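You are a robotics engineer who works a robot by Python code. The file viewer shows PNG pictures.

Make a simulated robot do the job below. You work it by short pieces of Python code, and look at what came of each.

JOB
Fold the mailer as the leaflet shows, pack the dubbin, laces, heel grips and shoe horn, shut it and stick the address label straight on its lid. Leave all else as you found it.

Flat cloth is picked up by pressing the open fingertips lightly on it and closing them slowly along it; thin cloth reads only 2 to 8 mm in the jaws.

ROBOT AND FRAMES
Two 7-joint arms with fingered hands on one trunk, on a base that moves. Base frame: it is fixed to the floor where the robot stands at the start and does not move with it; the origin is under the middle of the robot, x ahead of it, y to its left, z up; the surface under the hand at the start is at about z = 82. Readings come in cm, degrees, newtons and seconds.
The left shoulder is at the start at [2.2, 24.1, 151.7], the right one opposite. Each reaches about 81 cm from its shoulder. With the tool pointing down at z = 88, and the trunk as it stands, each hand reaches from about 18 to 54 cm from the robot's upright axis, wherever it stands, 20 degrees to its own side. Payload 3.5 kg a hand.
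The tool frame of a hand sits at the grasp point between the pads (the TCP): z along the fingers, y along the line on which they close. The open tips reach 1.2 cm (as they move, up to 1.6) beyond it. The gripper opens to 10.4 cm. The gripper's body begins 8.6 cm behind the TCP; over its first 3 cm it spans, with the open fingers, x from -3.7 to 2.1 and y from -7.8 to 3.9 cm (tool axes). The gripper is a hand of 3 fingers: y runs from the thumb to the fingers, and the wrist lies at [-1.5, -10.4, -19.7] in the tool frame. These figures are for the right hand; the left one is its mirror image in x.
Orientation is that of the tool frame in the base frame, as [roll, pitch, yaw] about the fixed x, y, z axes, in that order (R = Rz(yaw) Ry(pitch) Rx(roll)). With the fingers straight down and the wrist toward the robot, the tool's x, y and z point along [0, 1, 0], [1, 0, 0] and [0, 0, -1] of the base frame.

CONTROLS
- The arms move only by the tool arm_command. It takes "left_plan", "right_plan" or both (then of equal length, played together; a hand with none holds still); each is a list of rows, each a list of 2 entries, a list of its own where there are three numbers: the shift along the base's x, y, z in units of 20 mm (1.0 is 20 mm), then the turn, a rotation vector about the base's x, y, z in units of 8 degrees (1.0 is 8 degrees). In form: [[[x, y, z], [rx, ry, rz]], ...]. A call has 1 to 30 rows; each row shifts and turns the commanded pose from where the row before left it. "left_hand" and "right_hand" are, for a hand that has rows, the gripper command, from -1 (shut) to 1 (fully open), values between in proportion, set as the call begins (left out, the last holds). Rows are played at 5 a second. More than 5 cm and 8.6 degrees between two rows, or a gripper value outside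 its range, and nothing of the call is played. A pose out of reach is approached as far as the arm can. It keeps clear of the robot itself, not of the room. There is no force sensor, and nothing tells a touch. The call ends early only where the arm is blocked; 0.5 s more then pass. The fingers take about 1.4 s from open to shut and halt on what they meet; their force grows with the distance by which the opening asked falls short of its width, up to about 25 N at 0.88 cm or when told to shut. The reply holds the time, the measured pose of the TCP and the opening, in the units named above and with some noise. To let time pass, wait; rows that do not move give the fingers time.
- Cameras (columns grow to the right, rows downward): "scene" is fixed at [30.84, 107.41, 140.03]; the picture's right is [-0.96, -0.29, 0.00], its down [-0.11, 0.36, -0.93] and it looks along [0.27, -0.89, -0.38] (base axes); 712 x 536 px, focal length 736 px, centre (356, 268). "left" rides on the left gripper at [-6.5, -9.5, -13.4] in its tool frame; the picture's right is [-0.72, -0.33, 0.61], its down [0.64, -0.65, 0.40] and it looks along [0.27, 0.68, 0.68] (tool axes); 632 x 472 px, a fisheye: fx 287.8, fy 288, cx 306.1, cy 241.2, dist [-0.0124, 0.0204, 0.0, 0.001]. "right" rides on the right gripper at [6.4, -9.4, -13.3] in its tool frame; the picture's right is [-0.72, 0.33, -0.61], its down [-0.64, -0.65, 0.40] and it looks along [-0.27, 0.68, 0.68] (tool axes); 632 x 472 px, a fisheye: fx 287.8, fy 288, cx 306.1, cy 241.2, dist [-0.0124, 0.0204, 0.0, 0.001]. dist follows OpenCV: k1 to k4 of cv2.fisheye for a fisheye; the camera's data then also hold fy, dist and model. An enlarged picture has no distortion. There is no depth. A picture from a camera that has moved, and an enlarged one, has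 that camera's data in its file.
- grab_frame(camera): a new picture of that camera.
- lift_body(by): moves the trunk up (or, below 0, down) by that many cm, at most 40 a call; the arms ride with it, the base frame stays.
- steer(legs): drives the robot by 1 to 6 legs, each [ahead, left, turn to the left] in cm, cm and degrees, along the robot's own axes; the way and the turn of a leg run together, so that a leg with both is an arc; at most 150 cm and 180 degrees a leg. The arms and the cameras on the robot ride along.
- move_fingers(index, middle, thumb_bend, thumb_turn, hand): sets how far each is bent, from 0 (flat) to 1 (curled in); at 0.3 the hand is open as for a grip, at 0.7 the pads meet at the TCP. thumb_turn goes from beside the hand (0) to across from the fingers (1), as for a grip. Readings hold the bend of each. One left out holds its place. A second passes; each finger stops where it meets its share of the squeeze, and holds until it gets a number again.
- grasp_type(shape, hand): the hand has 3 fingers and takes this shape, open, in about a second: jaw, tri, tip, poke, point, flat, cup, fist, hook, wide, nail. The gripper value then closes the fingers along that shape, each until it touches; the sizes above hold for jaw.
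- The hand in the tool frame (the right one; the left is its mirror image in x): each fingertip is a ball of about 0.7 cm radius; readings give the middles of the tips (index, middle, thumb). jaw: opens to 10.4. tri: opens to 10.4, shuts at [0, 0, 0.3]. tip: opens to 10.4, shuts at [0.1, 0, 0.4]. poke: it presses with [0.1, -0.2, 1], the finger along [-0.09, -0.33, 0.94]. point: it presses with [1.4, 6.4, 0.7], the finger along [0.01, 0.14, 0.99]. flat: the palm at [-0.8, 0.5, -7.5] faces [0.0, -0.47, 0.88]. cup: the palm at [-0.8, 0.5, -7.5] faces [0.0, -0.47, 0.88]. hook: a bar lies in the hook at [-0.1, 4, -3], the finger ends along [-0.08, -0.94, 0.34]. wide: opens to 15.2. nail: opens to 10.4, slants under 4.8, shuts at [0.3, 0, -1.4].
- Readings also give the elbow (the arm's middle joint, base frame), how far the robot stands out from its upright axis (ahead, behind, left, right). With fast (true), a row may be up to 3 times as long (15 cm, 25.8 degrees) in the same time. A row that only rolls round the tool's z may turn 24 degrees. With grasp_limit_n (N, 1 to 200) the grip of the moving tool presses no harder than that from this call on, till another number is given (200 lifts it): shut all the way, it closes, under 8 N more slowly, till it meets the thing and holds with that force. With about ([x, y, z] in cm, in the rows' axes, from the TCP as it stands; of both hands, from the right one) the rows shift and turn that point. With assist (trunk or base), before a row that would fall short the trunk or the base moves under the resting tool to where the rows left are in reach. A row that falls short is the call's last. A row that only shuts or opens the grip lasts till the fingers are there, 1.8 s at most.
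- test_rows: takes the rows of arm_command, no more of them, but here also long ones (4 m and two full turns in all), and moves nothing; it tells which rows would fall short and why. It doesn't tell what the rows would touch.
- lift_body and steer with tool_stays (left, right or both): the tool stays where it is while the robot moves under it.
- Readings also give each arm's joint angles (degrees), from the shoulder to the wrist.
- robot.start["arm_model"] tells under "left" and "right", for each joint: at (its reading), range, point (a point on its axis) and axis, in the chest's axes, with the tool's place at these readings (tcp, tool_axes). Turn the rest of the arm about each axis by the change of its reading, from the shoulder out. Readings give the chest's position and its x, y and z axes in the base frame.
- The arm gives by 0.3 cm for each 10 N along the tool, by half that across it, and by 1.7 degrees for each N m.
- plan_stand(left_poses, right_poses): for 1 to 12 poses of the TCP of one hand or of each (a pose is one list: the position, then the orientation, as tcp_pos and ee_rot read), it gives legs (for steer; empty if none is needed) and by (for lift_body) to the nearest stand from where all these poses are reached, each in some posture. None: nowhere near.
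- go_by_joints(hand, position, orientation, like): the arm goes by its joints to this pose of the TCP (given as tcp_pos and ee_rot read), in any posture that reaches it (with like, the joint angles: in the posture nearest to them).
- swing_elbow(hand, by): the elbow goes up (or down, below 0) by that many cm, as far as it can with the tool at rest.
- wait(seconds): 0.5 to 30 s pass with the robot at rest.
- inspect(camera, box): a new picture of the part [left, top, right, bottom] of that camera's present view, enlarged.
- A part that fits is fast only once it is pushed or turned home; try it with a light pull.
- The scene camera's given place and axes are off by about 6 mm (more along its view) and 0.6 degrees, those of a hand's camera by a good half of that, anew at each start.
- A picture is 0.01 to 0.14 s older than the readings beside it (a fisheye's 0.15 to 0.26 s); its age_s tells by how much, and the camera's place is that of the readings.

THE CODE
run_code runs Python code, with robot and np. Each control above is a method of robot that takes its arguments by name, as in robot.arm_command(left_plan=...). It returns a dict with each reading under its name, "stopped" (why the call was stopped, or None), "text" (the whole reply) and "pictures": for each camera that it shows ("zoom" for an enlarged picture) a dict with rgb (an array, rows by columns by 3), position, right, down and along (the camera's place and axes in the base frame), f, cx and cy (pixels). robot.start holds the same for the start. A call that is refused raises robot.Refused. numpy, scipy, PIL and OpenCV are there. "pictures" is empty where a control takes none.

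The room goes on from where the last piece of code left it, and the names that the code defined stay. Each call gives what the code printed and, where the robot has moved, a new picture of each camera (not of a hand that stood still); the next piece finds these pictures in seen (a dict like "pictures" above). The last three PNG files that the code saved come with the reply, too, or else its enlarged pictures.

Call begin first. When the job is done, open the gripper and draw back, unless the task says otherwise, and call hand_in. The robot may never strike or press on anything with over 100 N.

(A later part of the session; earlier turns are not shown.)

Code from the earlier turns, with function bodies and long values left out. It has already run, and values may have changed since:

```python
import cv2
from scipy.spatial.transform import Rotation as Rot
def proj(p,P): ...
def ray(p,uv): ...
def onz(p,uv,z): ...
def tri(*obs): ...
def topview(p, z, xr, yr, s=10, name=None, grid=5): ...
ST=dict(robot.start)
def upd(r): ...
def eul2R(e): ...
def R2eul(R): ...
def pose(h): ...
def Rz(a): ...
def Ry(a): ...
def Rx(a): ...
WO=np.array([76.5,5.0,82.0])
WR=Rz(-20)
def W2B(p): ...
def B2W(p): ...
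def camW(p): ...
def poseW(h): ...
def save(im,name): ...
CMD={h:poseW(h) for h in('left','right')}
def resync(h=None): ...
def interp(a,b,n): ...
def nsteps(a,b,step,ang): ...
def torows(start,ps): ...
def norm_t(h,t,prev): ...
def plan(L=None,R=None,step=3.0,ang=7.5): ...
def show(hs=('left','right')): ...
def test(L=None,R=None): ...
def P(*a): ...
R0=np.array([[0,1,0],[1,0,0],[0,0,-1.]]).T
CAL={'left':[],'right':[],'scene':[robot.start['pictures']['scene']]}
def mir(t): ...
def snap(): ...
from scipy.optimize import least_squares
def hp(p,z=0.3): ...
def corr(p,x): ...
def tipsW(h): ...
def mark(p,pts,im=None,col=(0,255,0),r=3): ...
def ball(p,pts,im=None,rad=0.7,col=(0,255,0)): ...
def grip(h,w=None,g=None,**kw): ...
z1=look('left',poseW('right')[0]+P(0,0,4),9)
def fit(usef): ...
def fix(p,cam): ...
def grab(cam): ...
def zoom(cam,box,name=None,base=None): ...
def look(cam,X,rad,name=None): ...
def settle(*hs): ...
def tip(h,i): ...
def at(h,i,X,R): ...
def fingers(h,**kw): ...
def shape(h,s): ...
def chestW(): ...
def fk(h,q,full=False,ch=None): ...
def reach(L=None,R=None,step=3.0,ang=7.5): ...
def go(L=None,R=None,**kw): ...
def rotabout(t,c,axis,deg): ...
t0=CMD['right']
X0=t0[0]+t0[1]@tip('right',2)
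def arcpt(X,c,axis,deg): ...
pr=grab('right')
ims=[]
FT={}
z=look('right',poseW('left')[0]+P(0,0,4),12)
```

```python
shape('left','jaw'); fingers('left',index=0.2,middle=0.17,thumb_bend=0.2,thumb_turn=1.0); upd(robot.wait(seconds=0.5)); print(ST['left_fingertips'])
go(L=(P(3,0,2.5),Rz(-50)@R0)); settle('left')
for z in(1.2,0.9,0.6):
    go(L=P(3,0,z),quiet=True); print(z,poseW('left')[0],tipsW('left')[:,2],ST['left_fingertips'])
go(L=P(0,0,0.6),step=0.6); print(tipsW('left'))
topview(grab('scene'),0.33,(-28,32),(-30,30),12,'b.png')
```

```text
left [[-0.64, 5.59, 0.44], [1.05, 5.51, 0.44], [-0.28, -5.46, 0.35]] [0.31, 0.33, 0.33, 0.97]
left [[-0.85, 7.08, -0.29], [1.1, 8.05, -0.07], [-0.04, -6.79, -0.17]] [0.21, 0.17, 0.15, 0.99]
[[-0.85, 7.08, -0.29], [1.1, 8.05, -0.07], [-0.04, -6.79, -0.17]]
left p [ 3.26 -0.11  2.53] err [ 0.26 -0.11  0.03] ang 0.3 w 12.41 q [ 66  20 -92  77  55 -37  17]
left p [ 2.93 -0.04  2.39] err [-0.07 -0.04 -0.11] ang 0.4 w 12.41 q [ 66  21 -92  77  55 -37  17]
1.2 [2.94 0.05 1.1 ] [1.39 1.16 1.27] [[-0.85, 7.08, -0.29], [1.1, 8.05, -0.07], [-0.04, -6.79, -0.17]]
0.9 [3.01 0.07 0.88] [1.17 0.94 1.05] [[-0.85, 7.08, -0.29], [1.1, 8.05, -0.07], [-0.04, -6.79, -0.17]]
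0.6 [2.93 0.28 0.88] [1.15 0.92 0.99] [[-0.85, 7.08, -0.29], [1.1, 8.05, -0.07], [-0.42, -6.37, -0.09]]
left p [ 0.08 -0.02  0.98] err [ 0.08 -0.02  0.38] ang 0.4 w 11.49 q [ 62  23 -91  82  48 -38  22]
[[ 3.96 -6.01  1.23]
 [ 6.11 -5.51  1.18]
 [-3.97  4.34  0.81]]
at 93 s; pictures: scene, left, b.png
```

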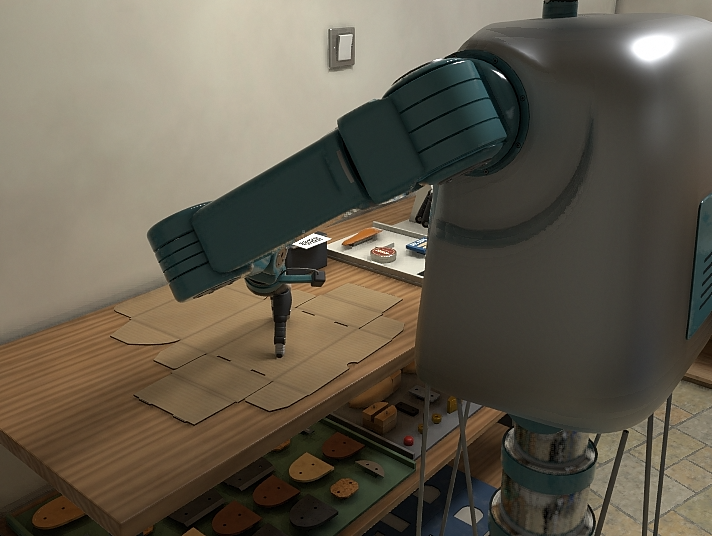

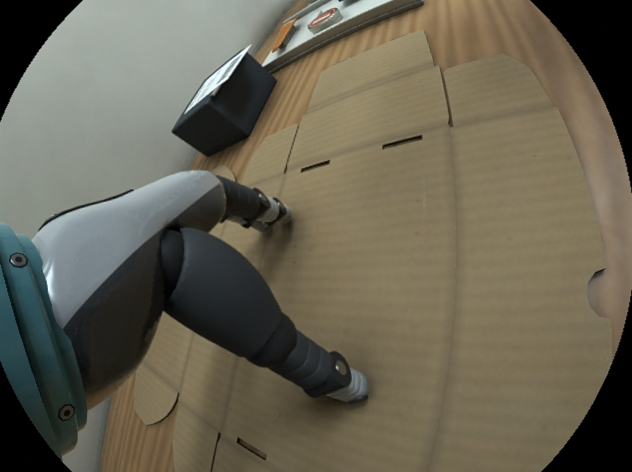

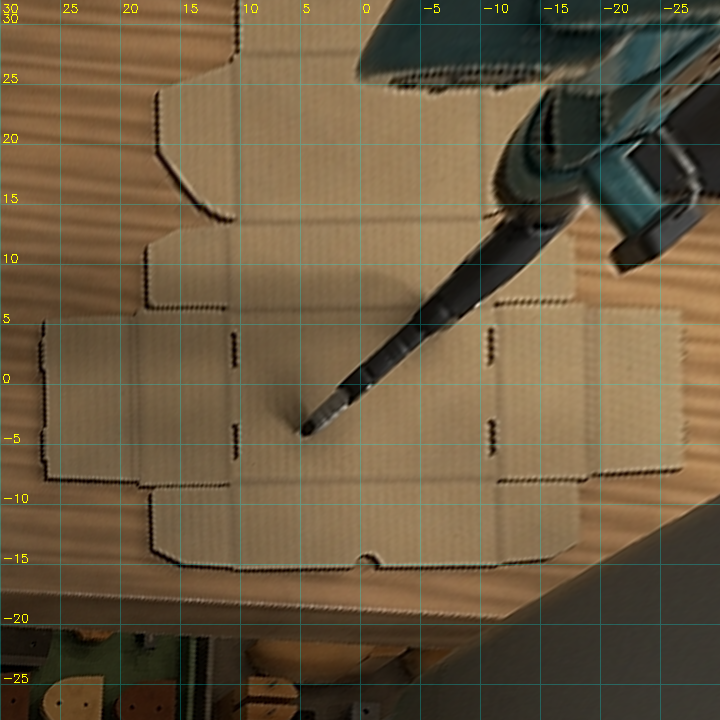

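```python
go(L=[P(0,0,4),(P(-4,16,10),R0)])
acc=0;wt=0
for h in('left','right'):
    for p in CAL[h]:
        q=fix(p,h); im=topview(q,0.33,(-16,37),(-28,28),20,grid=0).astype(np.float32)
        bad=((im[...,0]<im[...,2]*1.15)|(im.mean(2)<25)).astype(np.uint8); bad=cv2.dilate(cv2.morphologyEx(bad,cv2.MORPH_OPEN,np.ones((15,15))),np.ones((31,31)))
        w=(1-bad)[...,None].astype(np.float32); im=im/np.median(im[bad==0],0)*np.array([160,135,100])
        acc=acc+im*w; wt=wt+w
avg=np.clip((acc/np.maximum(wt,1e-3)-100)*1.8+100,0,255).astype(np.uint8)
for x in range(-15,37,5): cv2.line(avg,(0,(37-x)*20),(12,(37-x)*20),(255,255,0),1); cv2.putText(avg,str(x),(14,(37-x)*20+4),0,0.4,(255,255,0),1)
for y in range(-25,28,5): cv2.line(avg,((28-y)*20,0),((28-y)*20,12),(255,255,0),1); cv2.putText(avg,str(y),((28-y)*20,24),0,0.4,(255,255,0),1)
save(avg,'a.png')
g=avg.mean(2)
from scipy.signal import find_peaks
prof=g[:,400:520].mean(1); print('u creases',37-find_peaks(-prof,prominence=5)[0]/20)
for u in(0,-11,11,22):
    r=(37-u)*20; prof=g[r-25:r+25].mean(0); print(u,'v creases',28-find_peaks(-prof,prominence=3)[0]/20)
```

```text
left p [-4.07 16.   10.24] err [-0.07  0.    0.24] ang 0.7 w 11.36 q [ 54  48 -76 122  23 -78  76]
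u creases [ 35.5   28.3   20.2   14.35   7.1   -7.25 -14.6 ]
0 v creases [ 27.05  26.9   24.55  23.1   22.3   21.6   20.75  19.35  18.7   17.4   16.65  15.85  15.1   14.3   13.55  12.8   11.3   10.4    9.6    8.85   8.05
   7.3    6.55   5.75   5.     4.25   3.45   2.7    1.9    1.15   0.35  -0.4   -1.15  -1.9   -2.7   -3.4   -4.2   -4.95  -5.75  -6.5   -7.3   -8.05
  -8.8   -9.55 -10.3  -11.2  -12.45 -13.25 -13.95 -14.75 -15.55 -16.3  -17.1  -18.6  -19.2  -20.6  -21.4  -22.1  -22.9  -23.65 -24.5  -25.2  -26.6 ]
-11 v creases [ 26.45  26.2   26.    17.9   16.85  16.1   15.3   14.6   13.75  13.05  12.3   11.     9.75   9.1    8.25   7.55   6.8    6.05   5.25   4.45   3.65
   2.95   2.2    1.4    0.7   -0.1   -0.9   -1.7   -2.45  -3.2   -3.9   -4.7   -5.5   -6.25  -7.05  -7.75  -8.5   -9.25 -10.   -10.85 -12.1  -12.9
 -13.65 -14.4  -15.15 -15.95 -16.7  -17.75]
11 v creases [ 27.05  26.75  26.5   18.05  17.05  16.3   15.55  14.75  14.    13.2   12.45  11.1    9.65   8.85   8.15   7.4    6.6    5.8    5.05   4.25   3.5
   2.7    2.     1.2    0.5   -0.35  -1.1   -1.8   -2.6   -3.35  -4.15  -6.45  -7.2   -8.    -8.75  -9.55 -10.9  -14.   -15.55 -16.35 -18.05 -23.65]
22 v creases [ 16.95  16.1   15.25  14.5   13.7   12.9   11.4   10.25   9.05   8.3    7.5    6.8    6.     5.25   4.5    3.7    2.95   2.1    1.4    0.65  -0.15
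  -0.95  -1.7   -2.45  -3.2   -4.    -4.75  -5.5   -6.25 -10.05 -12.25 -13.1  -19.2 ]
at 95 s; pictures: scene, left, a.png
```

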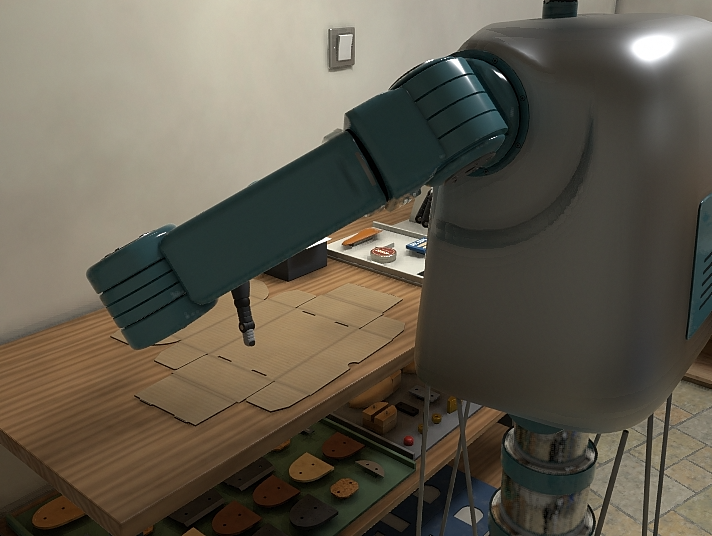

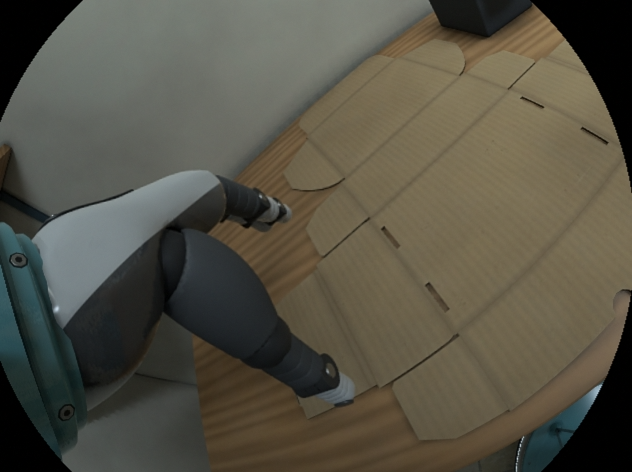

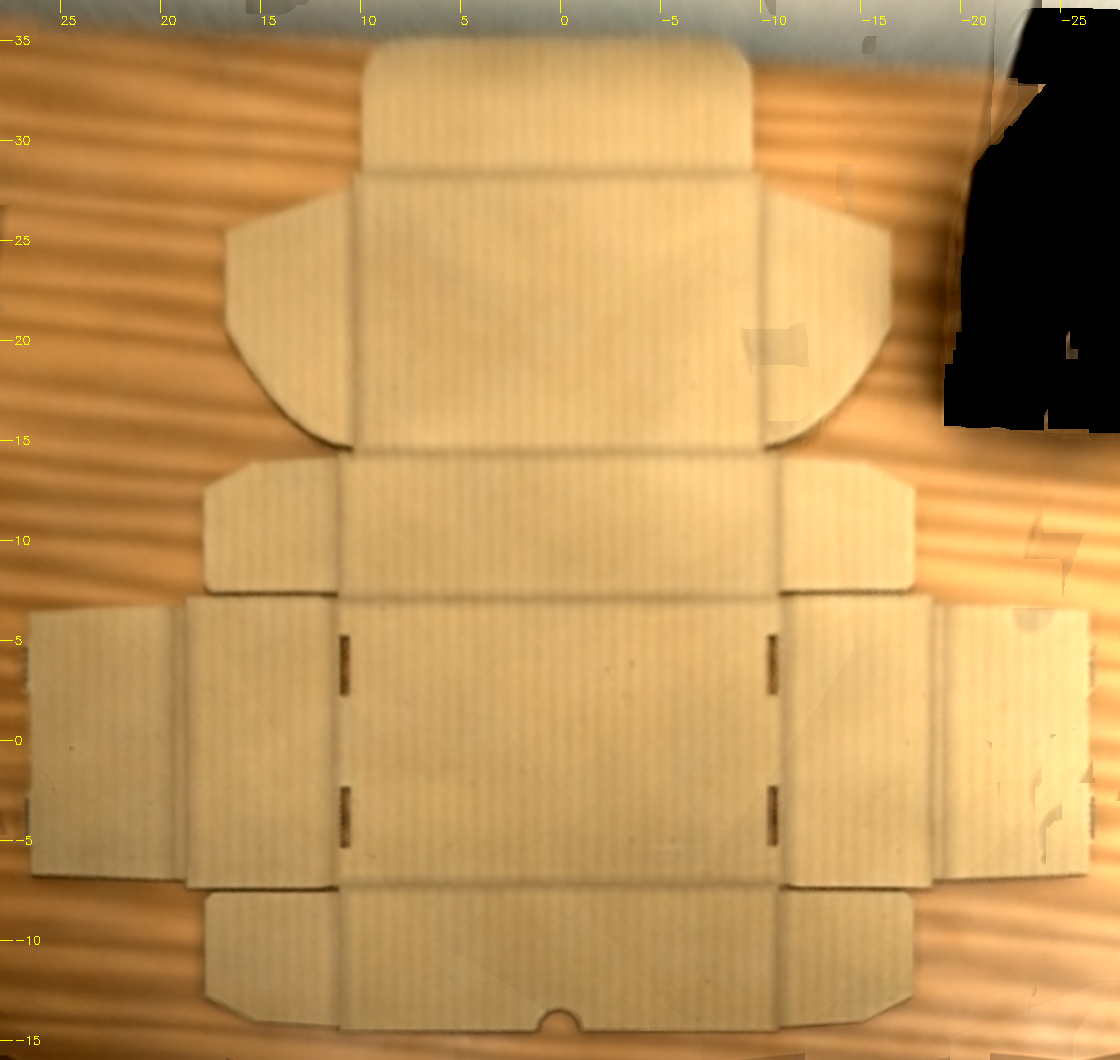

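```python
BX=dict(u=-0.08,v=0.05,yaw=0.,z=0.18,pitch=0.,roll=0.,front=0,back=0,lid=0,tuck=0,eFL=0,eFR=0,eBL=0,eBR=0,sL=0,sR=0,bL=0,bR=0,iL=0,iR=0,dL=0,dR=0)
def TT(R=np.eye(3),p=(0,0,0)):
    T=np.eye(4);T[:3,:3]=R;T[:3,3]=p;return T
def child(T,p,yaw,a): return T@TT(Rz(yaw)@Ry(-a),p)   # x away from the crease, z inner face
def frames(b):
    F={}; F['base']=B=TT(Rz(b['yaw'])@Ry(b['pitch'])@Rx(b['roll']),(b['u'],b['v'],b['z']))
    F['front']=child(B,(-7.17,0,0),180,b['front']); F['back']=child(B,(7.17,0,0),0,b['back'])
    F['lid']=child(F['back'],(7.25,0,0),0,b['lid']); F['tuck']=child(F['lid'],(13.95,0,0),0,b['tuck'])
    for s,n in((1,'L'),(-1,'R')):
        F['eF'+n]=child(F['front'],(0,-s*10.95,0),-s*90,b['eF'+n]); F['eB'+n]=child(F['back'],(0,s*10.95,0),s*90,b['eB'+n])
        F['d'+n]=child(F['lid'],(0,s*10.2,0),s*90,b['d'+n]); F['s'+n]=child(B,(0,s*11.27,0),s*90,b['s'+n])
        F['b'+n]=child(F['s'+n],(7.35,0,0),0,b['b'+n]); F['i'+n]=child(F['b'+n],(0.65,0,0),0,b['i'+n])
    return F
ear=[(0,0.35),(6.75,0.35),(6.75,5.55),(4.4,6.75),(0,7.05)]; dust=[(0,0.3),(2,0.9),(3.5,2.0),(5.2,4),(6.4,6.2),(6.4,11.1),(0,13.3)]
POLY={'base':[(-7.17,-11.27),(7.17,-11.27),(7.17,11.27),(-7.17,11.27)],
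 'front':[(0,-10.95),(7.3,-10.95),(7.3,-1.1),(6.5,-0.75),(6.2,0),(6.5,0.75),(7.3,1.1),(7.3,10.95),(0,10.95)],'back':[(0,-10.95),(7.25,-10.95),(7.25,10.95),(0,10.95)],
 'lid':[(0,-10.2),(13.95,-10.2),(13.95,10.2),(0,10.2)],'tuck':[(0,-9.75),(4.7,-9.75),(6.1,-9.15),(6.7,-7.75),(6.7,7.75),(6.1,9.15),(4.7,9.75),(0,9.75)]}
for s,n in((1,'L'),(-1,'R')):
    POLY['eF'+n]=[(d,s*h) for d,h in ear]; POLY['eB'+n]=[(d,-s*h) for d,h in ear]; POLY['d'+n]=[(d,-s*h) for d,h in dust]
    POLY['s'+n]=[(0,-7.25),(7.35,-7.25),(7.35,7.25),(0,7.25)]; POLY['b'+n]=[(0,-6.85),(0.65,-6.85),(0.65,6.85),(0,6.85)]
    POLY['i'+n]=[(0,-6.85),(7.2,-6.6),(7.2,-5),(7.5,-4.8),(7.5,-2.7),(7.2,-2.5),(7.2,2.5),(7.5,2.7),(7.5,4.8),(7.2,5),(7.2,6.6),(0,6.85)]
def pp(name,x,y,z=0,b=None):
    return (frames(b or BX)[name]@np.array([x,y,z,1.]))[:3]
def polys(b,z=0.0):
    F=frames(b); out={k:np.array([(x,y,z,1) for x,y in POLY[k]])@F[k].T for k in POLY}
    for i,(su,sv) in enumerate(((1,1),(1,-1),(-1,1),(-1,-1))):
        out['slot%d'%i]=np.array([(su*a,sv*c,0.15,1) for a,c in((2.3,10.45),(5.3,10.45),(5.3,10.95),(2.3,10.95))])@F['base'].T
    return {k:v[:,:3] for k,v in out.items()}
def draw(p,b=None,name=None,only=None,z=0.1,col=(0,255,255),scale=1):
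    im=p['rgb'].copy()
    if scale!=1: im=cv2.resize(im,None,fx=scale,fy=scale,interpolation=cv2.INTER_CUBIC)
    ov=im.copy()
    for k,Q in polys(b or BX,z).items():
        if only and k not in only: continue
        for a,c in zip(Q,np.roll(Q,-1,0)):
            X=a+np.linspace(0,1,10)[:,None]*(c-a)
            if np.any((X-p['position'])@p['along']<1): continue
            uv=(proj(p,X)+0.5)*scale-0.5
            if np.abs(uv).max()<8000: cv2.polylines(ov,[np.int32(uv*16)],False,col,1,cv2.LINE_AA,4)
    im=cv2.addWeighted(ov,0.55,im,0.45,0)
    if name: save(im,name)
    return im
def fitpts(keys,items,b=None):
    # items: (picture, panel, (x,y,z), (col,row))
    b=dict(b or BX); x0=np.array([b[k] for k in keys],float)
    def res(x):
        c=dict(b); c.update(zip(keys,x)); o=[]
        for p,n,xyz,uv in items:
            X=pp(n,*xyz,b=c); o.append(np.cross(X-p['position'],ray(p,uv)))
        return np.concatenate(o+[1e-3*(x-x0)])
    s=least_squares(res,x0); b.update(zip(keys,[round(float(t),2) for t in s.x]))
    print({k:b[k] for k in keys},'res',np.round(np.linalg.norm(res(s.x)[:3*len(items)].reshape(-1,3),axis=1),2)); return b
def edgefit(pics,keys,panels,b=None,z=0.15,sig=(6,3,1.5)):
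    from scipy.optimize import minimize
    from scipy.ndimage import map_coordinates
    b=dict(b or BX); sc=np.array([1 if k in('u','v','z') else 4 for k in keys],float)
    for s in sig:
        G=[]
        for p in pics:
            g=np.log(p['rgb'].astype(np.float32)+10); g=cv2.GaussianBlur(g,(0,0),0.8)
            m=np.sqrt((cv2.Sobel(g,-1,1,0)**2+cv2.Sobel(g,-1,0,1)**2).sum(2)); m=np.minimum(m,0.9)
            G.append(cv2.GaussianBlur(m,(0,0),s))
        x0=np.array([b[k] for k in keys],float)
        def cost(d):
            c=dict(b); c.update(zip(keys,x0+d*sc)); Q=polys(c,z); X=[]
            for k in panels:
                for a,e in zip(Q[k],np.roll(Q[k],-1,0)):
                    n=max(2,int(round(np.linalg.norm(e-a)*2+0.13))); X.append(a+((np.arange(n)+.5)/n)[:,None]*(e-a))
            X=np.vstack(X); t=0
            for p,g in zip(pics,G):
                uv=proj(p,X); t+=map_coordinates(g,[uv[:,1],uv[:,0]],order=1,mode='constant',cval=0.2).mean()
            return -t
        o=minimize(cost,np.zeros(len(keys)),method='Nelder-Mead',options=dict(initial_simplex=np.vstack([np.zeros(len(keys)),np.eye(len(keys))*0.06*s]),xatol=0.005,fatol=1e-5))
        b.update(zip(keys,[round(float(t),2) for t in x0+o.x*sc]))
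    print({k:b[k] for k in keys}); return b
shape('left','point'); shape('right','point'); upd(robot.wait(seconds=1)); print(ST['left_fingertips'],ST['right_fingertips'])
go(L=at('left',0,P(4,20.5,10),Rz(-10)@R0),R=at('right',0,P(4,-20.5,10),Rz(10)@R0))
pl=grab('left');pr=grab('right');ps=grab('scene')
BX['u']=-0.9;BX['yaw']=1
SL=['slot0','slot1','slot2','slot3']
BX=edgefit([pl,pr,ps],['u','v','yaw'],['front','eFL','eFR','eBL','eBR','sL','sR','iL','iR']+SL)
draw(pl,name='a.png',scale=1.5);draw(pr,name='b.png',scale=1.5);
```

```text
left [[-1.3, 6.37, 0.04], [0.9, -0.8, -5.22], [-1.93, 3.39, -2.72]] [0.28, 0.96, 0.96, 0.61]
right [[1.42, 6.6, -0.24], [-1.01, -0.82, -5.04], [1.78, 3.23, -2.67]] [0.26, 0.96, 1.0, 0.61]
[[-1.3, 6.37, 0.04], [0.96, -0.66, -5.83], [-1.81, 3.08, -2.68]] [[1.4, 6.29, -0.06], [-0.99, -0.72, -5.72], [1.83, 3.05, -2.72]]
left p [-2.18 22.86 10.1 ] err [-0.13 -0.02  0.06] ang 0.4 w 9.6 q [ 57  61 -77 118  33 -58  59]
right p [ -1.86 -23.02  10.05] err [ 0.09 -0.05  0.11] ang 0.6 w 9.6 q [ 21  34 -26 117  24 -79  27]
{'u': -1.12, 'v': -0.24, 'yaw': 1.17}
at 101 s; pictures: scene, right, left, a.png, b.png
```

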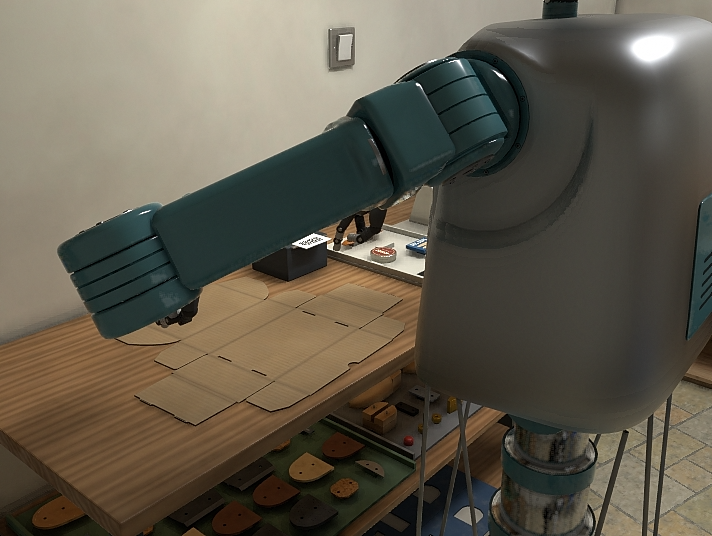

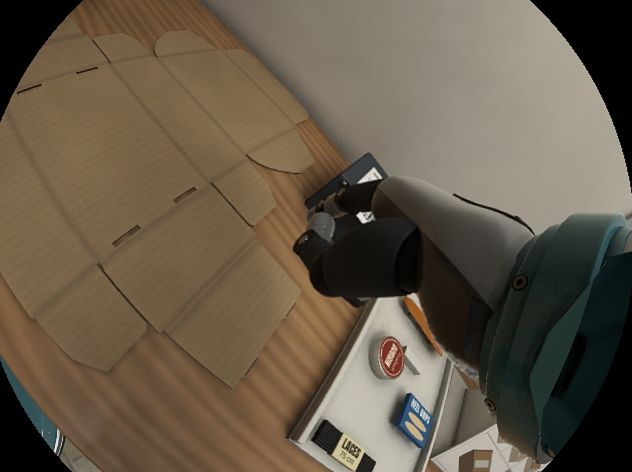

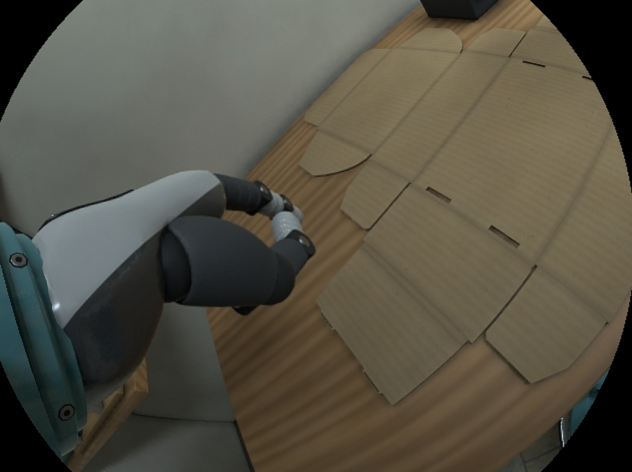

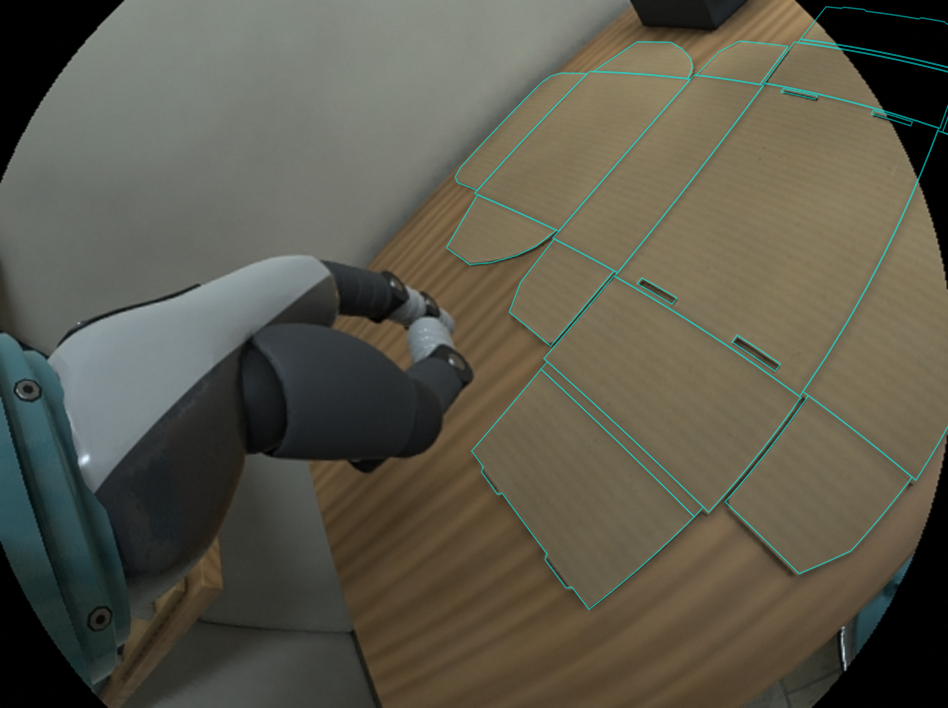

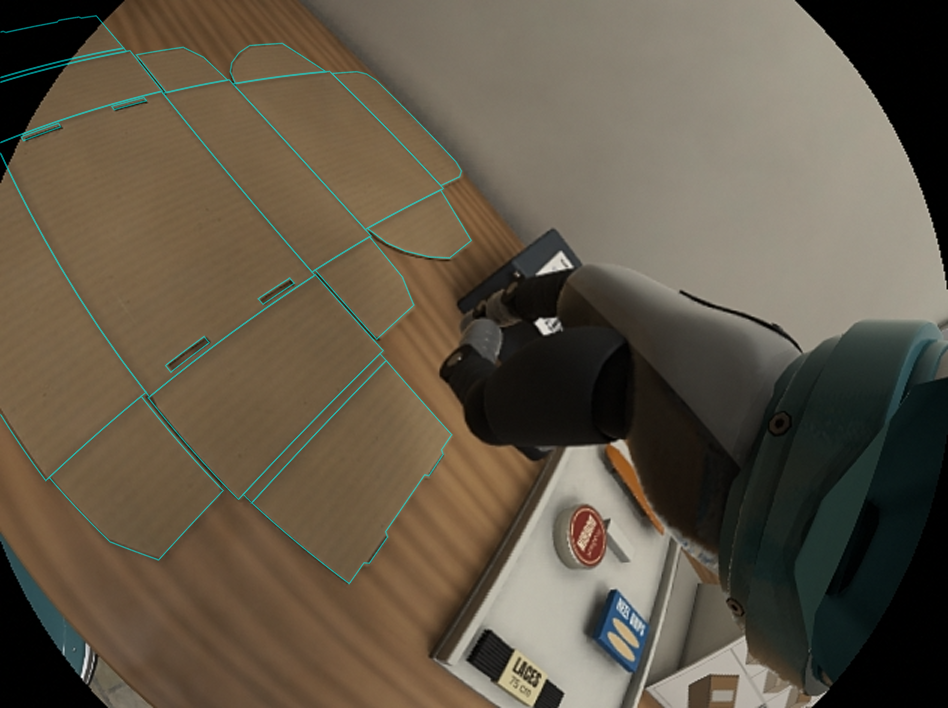

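```python
RLp=Rz(-10)@R0; RRp=Rz(10)@R0
go(L=at('left',0,P(7.0,21.5,2.0),RLp),R=at('right',0,P(7.7,-21.5,2.0),RRp)); settle('left','right')
go(L=at('left',0,P(7.0,21.5,0.8),RLp),R=at('right',0,P(7.7,-21.5,0.8),RRp),step=0.6)
print(tipsW('left')[0],tipsW('right')[0])
go(L=at('left',0,P(3,21.5,0.8),RLp),R=at('right',0,P(3,-21.5,0.8),RRp),step=0.8)
print(tipsW('left')[0],tipsW('right')[0])
BX['u']=-4.3;BX['yaw']=0
pl=grab('left');pr=grab('right');ps=grab('scene')
BX=edgefit([pl,pr,ps],['u','v','yaw'],['front','eFL','eFR','eBL','eBR','sL','sR','iL','iR']+SL)
draw(ps,name='a.png')
```

```text
left p [ 0.82 23.85  2.14] err [-0.13 -0.04  0.1 ] ang 0.3 w 9.6 q [ 51  53 -78 100  28 -46  57]
right p [  1.73 -23.97   1.9 ] err [-0.01 -0.   -0.04] ang 0.5 w 9.6 q [ 21  30 -29  98  22 -63  21]
left p [ 1.02 23.95  2.08] err [0.07 0.07 0.04] ang 0.2 w 9.6 q [ 51  53 -78  99  29 -45  56]
right p [  1.77 -24.1    2.07] err [ 0.02 -0.13  0.13] ang 0.4 w 9.6 q [ 21  30 -29  98  22 -63  21]
left p [ 1.09 23.96  0.77] err [ 0.14  0.07 -0.07] ang 0.2 w 9.6 q [ 52  52 -81  97  28 -43  58]
right p [  1.73 -23.91   0.91] err [-0.02  0.06  0.17] ang 0.4 w 9.6 q [ 21  30 -29  96  21 -60  21]
[ 7.14 21.58  0.72] [  7.69 -21.46   0.97]
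left p [-3.03 23.8   0.79] err [ 0.02 -0.09 -0.05] ang 0.6 w 0.0 q [ 46  57 -79 106  21 -46  63]
right p [ -2.86 -24.03   0.93] err [ 0.09 -0.06  0.19] ang 0.4 w 9.6 q [ 12  33 -28 106  18 -62  25]
[ 2.87 21.37  0.84] [  3.1  -21.59   1.  ]
{'u': -1.53, 'v': -0.26, 'yaw': 2.73}
at 105 s; pictures: scene, right, left, a.png
```

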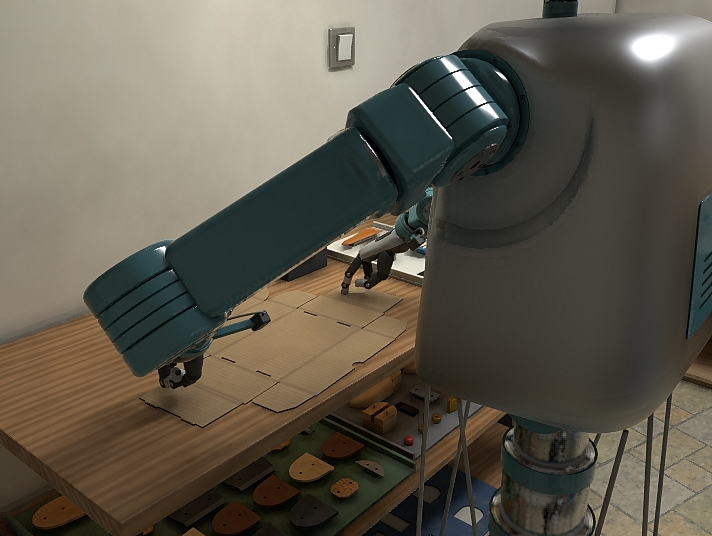

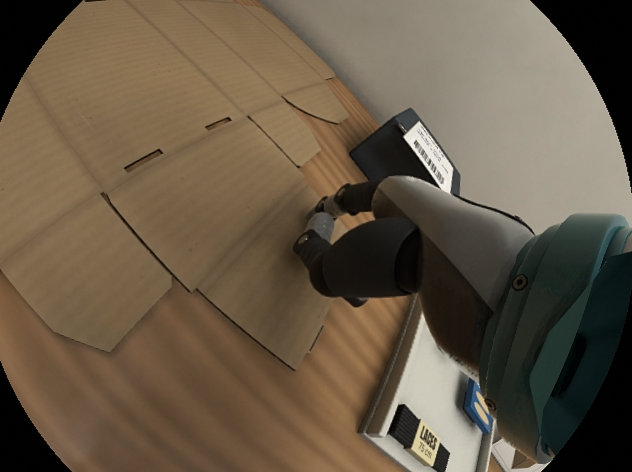

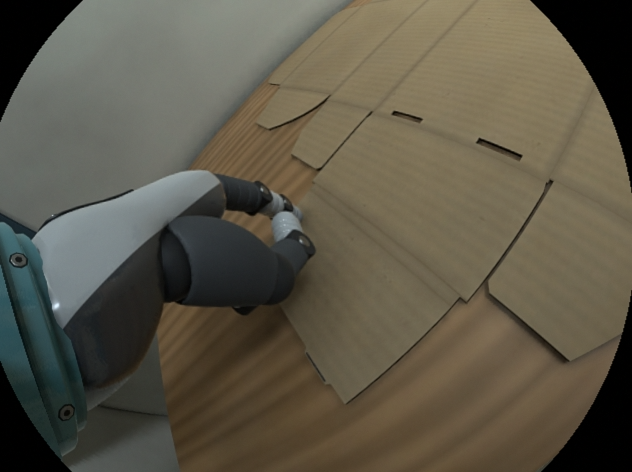

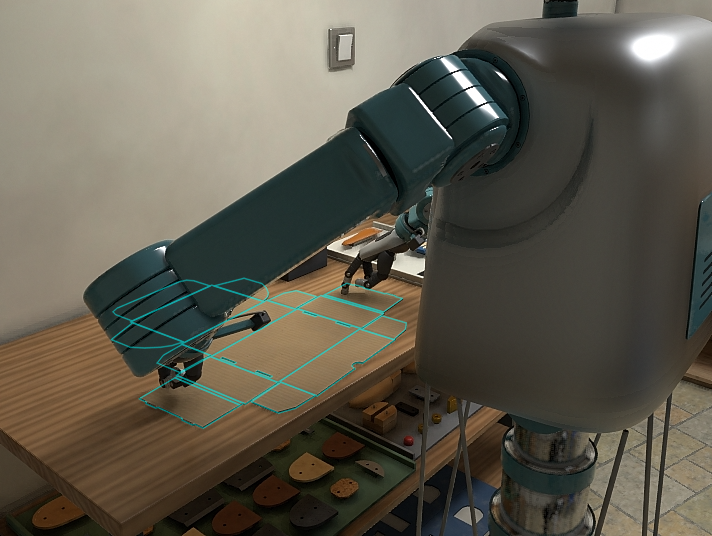

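```python
go(L=at('left',0,P(3,21.5,2),RLp),R=at('right',0,P(3,-21.5,2),RRp),quiet=True)
go(L=at('left',0,P(6.5,21.5,1.5),RLp),R=at('right',0,P(8,-21.5,1.5),RRp)); settle('left','right')
tl=CMD['left'][0]; tr=CMD['right'][0]
for dz in(0.5,0.7,0.85,1.0,1.15,1.3):
    go(L=tl-P(0,0,dz),R=tr-P(0,0,dz),quiet=True); print(round(1.5-dz,2),tipsW('left')[0],tipsW('right')[0],tip('left',0),tip('right',0))
look('scene',P(7,-21.5,1),4,'a.png')
```

```text
left p [ 0.73 24.04  1.44] err [ 0.06  0.09 -0.03] ang 0.5 w 9.63 q [ 51  53 -79  99  28 -45  57]
right p [  2.22 -23.79   1.7 ] err [0.07 0.14 0.07] ang 0.4 w 9.58 q [ 21  29 -29  96  22 -62  21]
left p [ 0.54 23.94  1.51] err [-0.13 -0.01  0.04] ang 0.5 w 9.63 q [ 50  53 -79  99  27 -45  57]
right p [  2.15 -24.04   1.66] err [ 0.   -0.12  0.03] ang 0.2 w 9.58 q [ 22  30 -29  96  22 -62  20]
1.0 [ 6.5  21.41  1.11] [  8.04 -21.65   1.12] [-1.36  6.25 -0.02] [ 1.31  6.2  -0.01]
0.8 [ 6.65 21.47  0.72] [  7.93 -21.7    0.84] [-1.36  6.25 -0.02] [ 1.31  6.2  -0.01]
0.65 [ 6.6  21.52  0.77] [  7.94 -21.72   0.78] [-1.36  6.25 -0.02] [ 1.31  6.2  -0.01]
0.5 [ 6.58 21.49  0.57] [  7.92 -21.61   0.72] [-1.36  6.25 -0.02] [ 1.31  6.2  -0.01]
0.35 [ 6.59 21.52  0.57] [  8.   -21.68   0.6 ] [-1.36  6.25 -0.02] [ 1.31  6.2  -0.01]
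0.2 [ 6.6  21.41  0.42] [  8.   -21.65   0.48] [-1.32  6.23  0.03] [1.31 6.27 0.01]
at 111 s; pictures: scene, right, left, a.png
```

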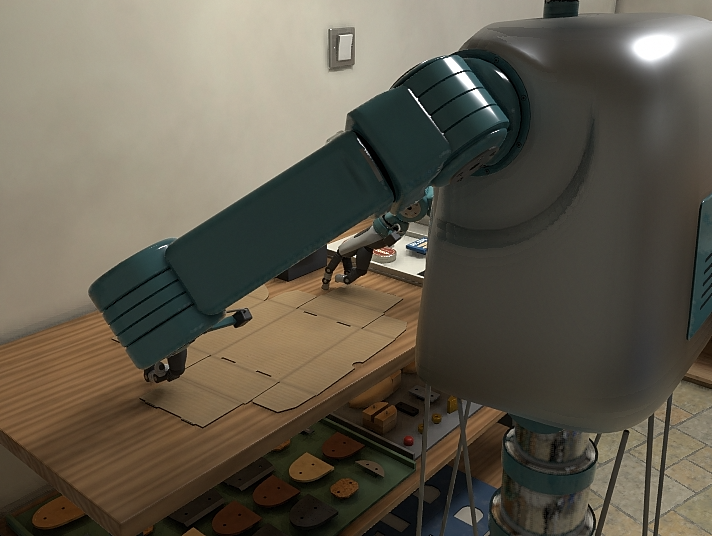

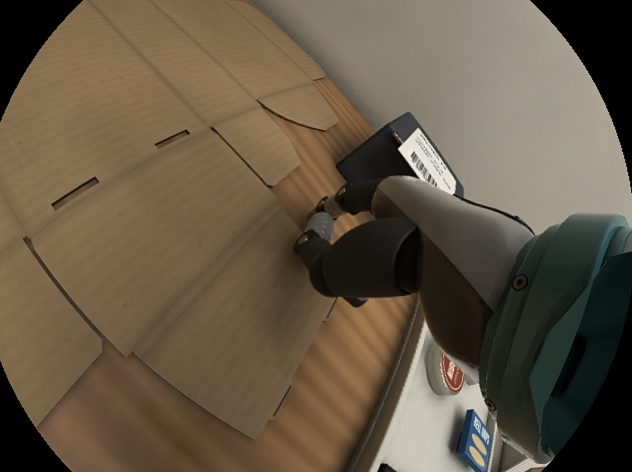

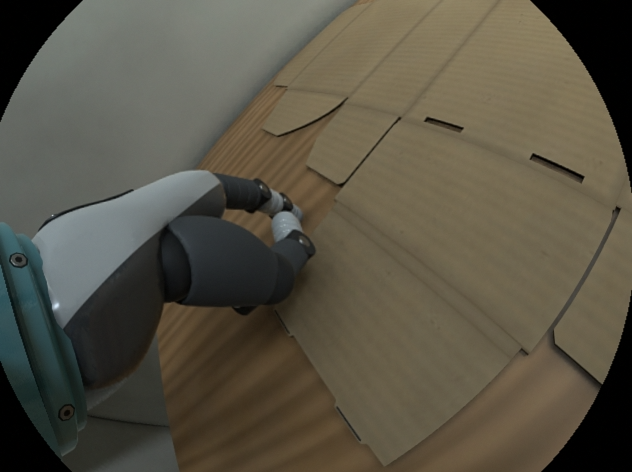

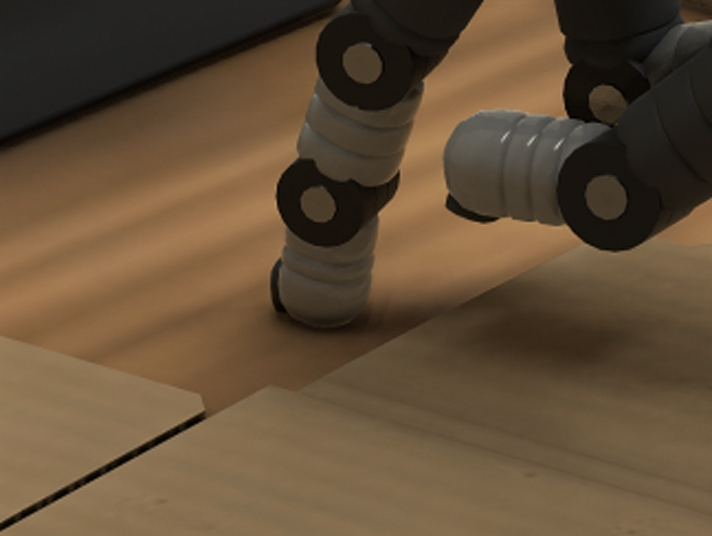

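```python
go(L=CMD['left'][0]+P(0,0,0.15),R=CMD['right'][0]+P(0,0,0.12),quiet=True)
go(L=CMD['left'][0]+P(-3.5,0,0),R=CMD['right'][0]+P(-5,0,0),step=0.6)
print(tipsW('left')[0],tipsW('right')[0])
def flatfit():
    global BX,pl,pr,ps
    pl=grab('left');pr=grab('right');ps=grab('scene')
    BX=edgefit([pl,pr,ps],['u','v','yaw'],['front','eFL','eFR','eBL','eBR','sL','sR','iL','iR']+SL,sig=(10,6,3,1.5))
BX['u']=-3;BX['yaw']=1
flatfit(); draw(ps,name='a.png')
```

```text
left p [-2.84 23.89  0.37] err [-0.02 -0.06  0.05] ang 0.7 w 9.6 q [ 46  56 -79 105  20 -46  63]
right p [ -2.9  -24.01   0.59] err [-0.05 -0.09  0.14] ang 0.2 w 0.0 q [ 12  33 -28 106  18 -61  24]
[ 2.99 21.42  0.41] [  2.92 -21.69   0.59]
{'u': -4.32, 'v': -0.07, 'yaw': -0.02}
at 114 s; pictures: scene, right, left, a.png
```

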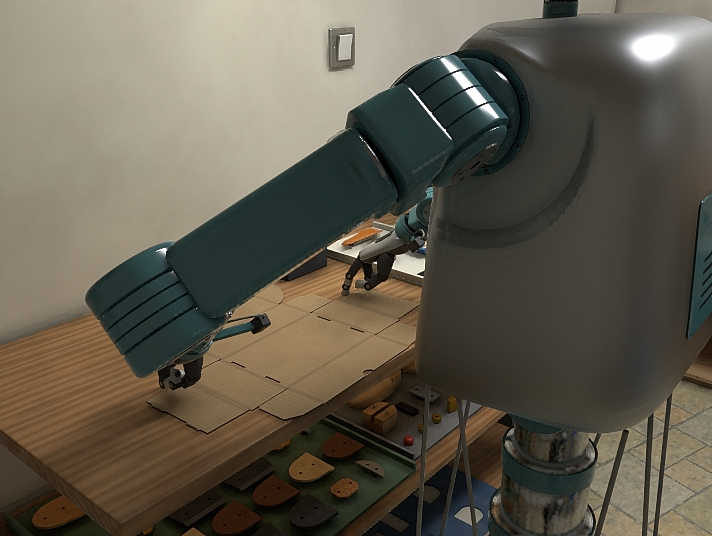

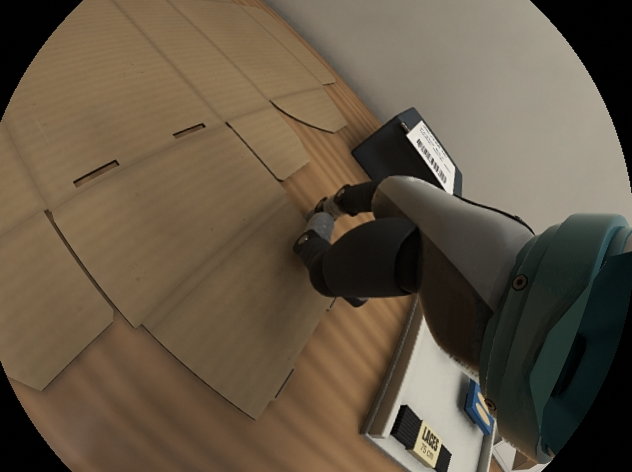

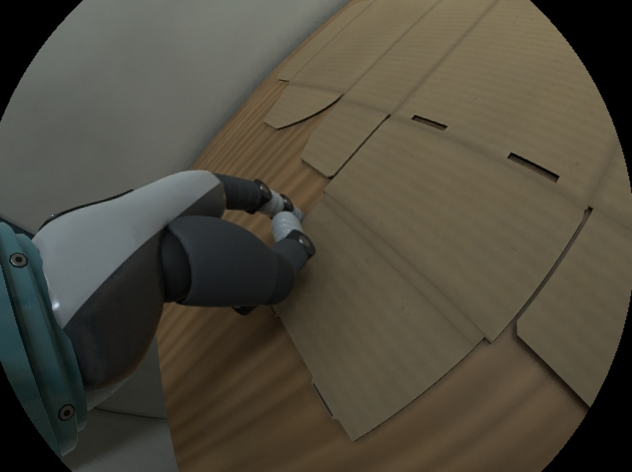

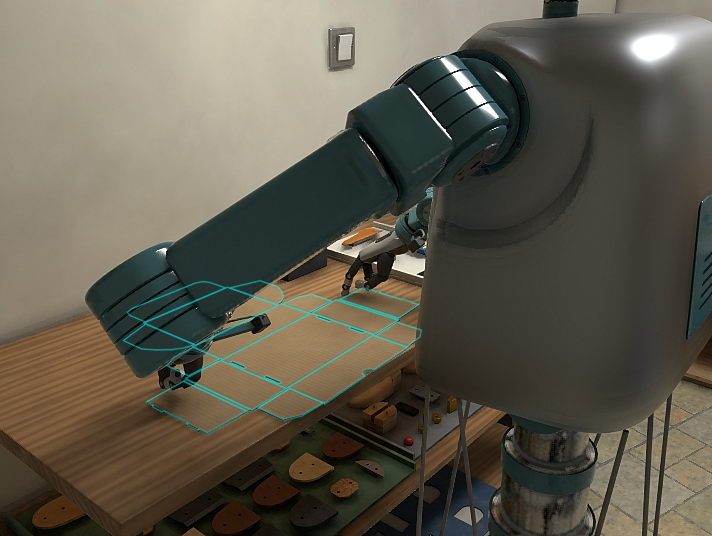

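```python
go(L=CMD['left'][0]+P(-8.3,0,0),R=CMD['right'][0]+P(-10.3,0,0),step=0.8)
go(L=CMD['left'][0]+P(1,0,2),R=CMD['right'][0]+P(1,0,2),quiet=True)
go(L=CMD['left'][0]+P(0,0,10),R=CMD['right'][0]+P(0,0,10),quiet=True)
upd(robot.steer(legs=[[-7,1,-2.4]])); resync(); show()
print(B2W([*ST['robot x, y, heading'][:2],0]),ST['robot x, y, heading'])
BX['u']=-13.6;BX['yaw']=-2.6
flatfit(); draw(ps,name='a.png'); draw(pr,name='b.png')
```

```text
left p [-11.06  23.79   0.39] err [ 0.06 -0.16  0.07] ang 0.7 w 9.6 q [ 35  64 -78 120   6 -50  73]
right p [-13.07 -23.94   0.56] err [ 0.08 -0.02  0.11] ang 0.1 w 9.61 q [ -7  39 -24 124  10 -61  33]
left p [-16.17  23.49  12.21] err [0. 0. 0.] ang 0.0 w 9.6 q [ 49  72 -74 136  28 -62  65]
right p [-20.05 -24.35  12.51] err [0. 0. 0.] ang 0.0 w 0.01 q [  3  43 -19 140  23 -84  34]
[-55.07  -0.18 -82.  ] [24.69, 23.67, -22.5]
{'u': -13.69, 'v': 0.25, 'yaw': -2.59}
at 121 s; pictures: scene, right, left, a.png, b.png
```

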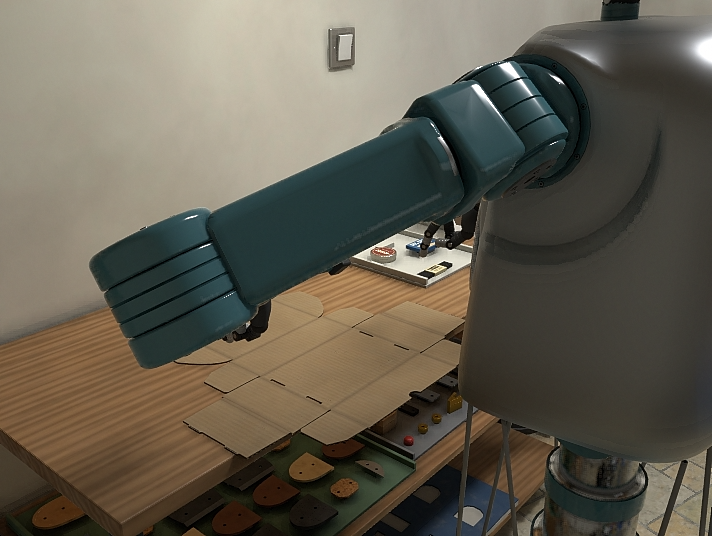

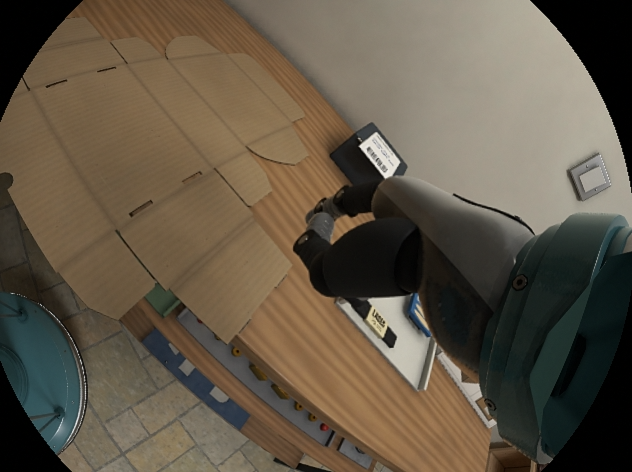

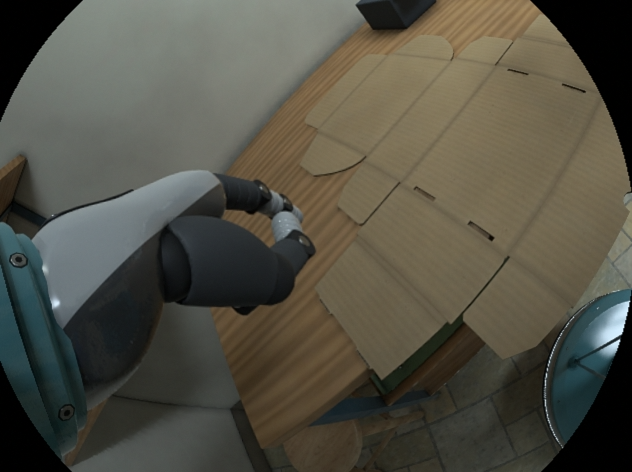

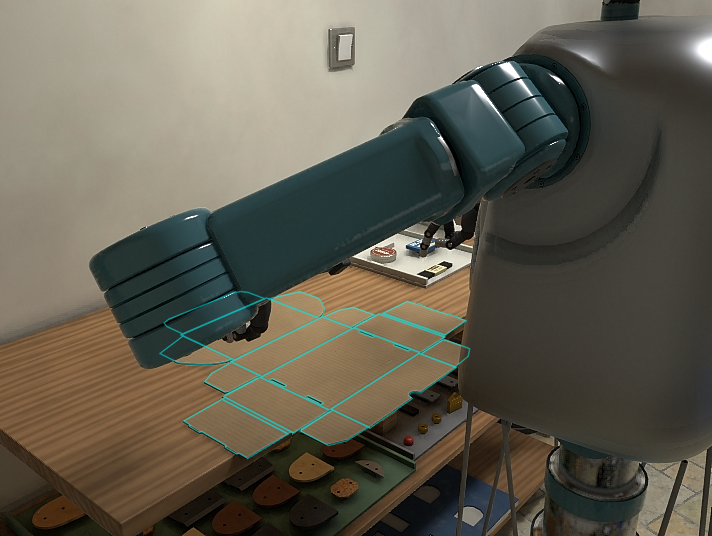

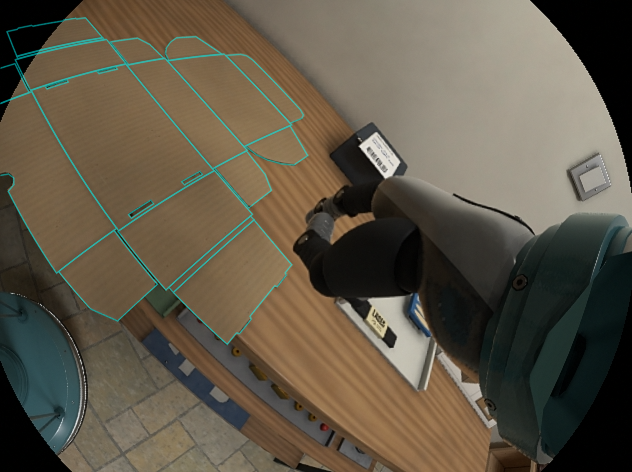

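```python
Rt=Rz(45)@R0; pt=P(-0.05,0.06,11.93)
def intool(uv,x):
    o=(z1['position']-pt)@Rt; d=ray(z1,uv)@Rt; return o+d*(x-o[0])/d[0]
for n,uv,x in[('iMCP',(142,352),1.1),('iPIP',(172,481),1.4),('iDIP',(237,498),1.2),('itip',(277,475),0.15),('mPIP',(230,452),-0.3),('mDIP',(290,396),-0.2),('tbase',(240,170),1.0),('tMCP',(372,222),0.7),('tIP',(431,320),1.1),('ttip',(380,383),0.1),('back1',(113,320),1),('back2',(135,130),1),('back3',(175,20),0),('wr',(312,20),0),('thenarlow',(300,262),0.8),('thenartop',(330,165),0.8)]:
    print(n,intool(uv,x))
OLD=(WO.copy(),WR.copy())
WO=W2B([BX['u'],BX['v'],0]); WR=Rz(-22.6); BX.update(u=0,v=0,yaw=0); resync(); show()
def old2new(p): return B2W(np.asarray(p,float)@OLD[1].T+OLD[0])
print('robot',B2W([*ST['robot x, y, heading'][:2],0]),'edge',old2new([[-17.4,30,0],[-20,-25,0]]),'label',old2new([[12.1,-22.3,8],[12.1,-29.8,8]]),'tray',old2new([[-7.3,-34.3,0],[25,-35.5,0]]))
for h in('left','right'):
    X,R,pts,ax=fk(h,ST[h+'_joint angles'],True); print(h,(pts[4:]-X)@R,ax[6]@R)
```

```text
iMCP [ 1.1   2.86 -7.94]
iPIP [ 1.4   4.92 -4.06]
iDIP [ 1.2   3.6  -1.97]
itip [ 0.15  2.19 -1.42]
mPIP [-0.3   3.03 -3.14]
mDIP [-0.2  0.2 -3.2]
tbase [ 1.   -2.83 -9.59]
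tMCP [ 0.7  -4.9  -5.66]
tIP [ 1.1  -4.66 -2.17]
ttip [ 0.1  -2.34 -1.49]
back1 [ 1.    2.93 -9.34]
back2 [  1.    -1.19 -12.62]
back3 [  0.    -3.77 -13.8 ]
wr [  0.    -6.6  -10.93]
thenarlow [ 0.8  -2.63 -6.34]
thenartop [ 0.8  -4.86 -7.77]
left p [-3.53 23.1  12.21] err [0. 0. 0.] ang 0.0 w 9.6 q [ 49  72 -74 136  28 -62  65]
right p [ -5.24 -24.86  12.51] err [0. 0. 0.] ang 0.0 w 0.01 q [  3  43 -19 140  23 -84  34]
robot [-41.32  -2.3  -82.  ] edge [[ -5.06  29.55   0.  ]
 [ -5.16 -25.51   0.  ]] label [[ 26.79 -21.36   8.  ]
 [ 27.13 -28.85   8.  ]] tray [[  7.95 -34.22   0.  ]
 [ 40.27 -33.96   0.  ]]
left [[ 16.62 -21.48 -22.65]
 [  1.51 -10.45 -19.73]
 [  1.51  -7.14 -15.33]] [-0.  -0.6 -0.8]
right [[-12.01 -24.13 -11.93]
 [ -1.51 -10.45 -19.72]
 [ -1.51  -7.13 -15.33]] [0.  0.6 0.8]
at 121 s; pictures: none, as the robot has not moved
```

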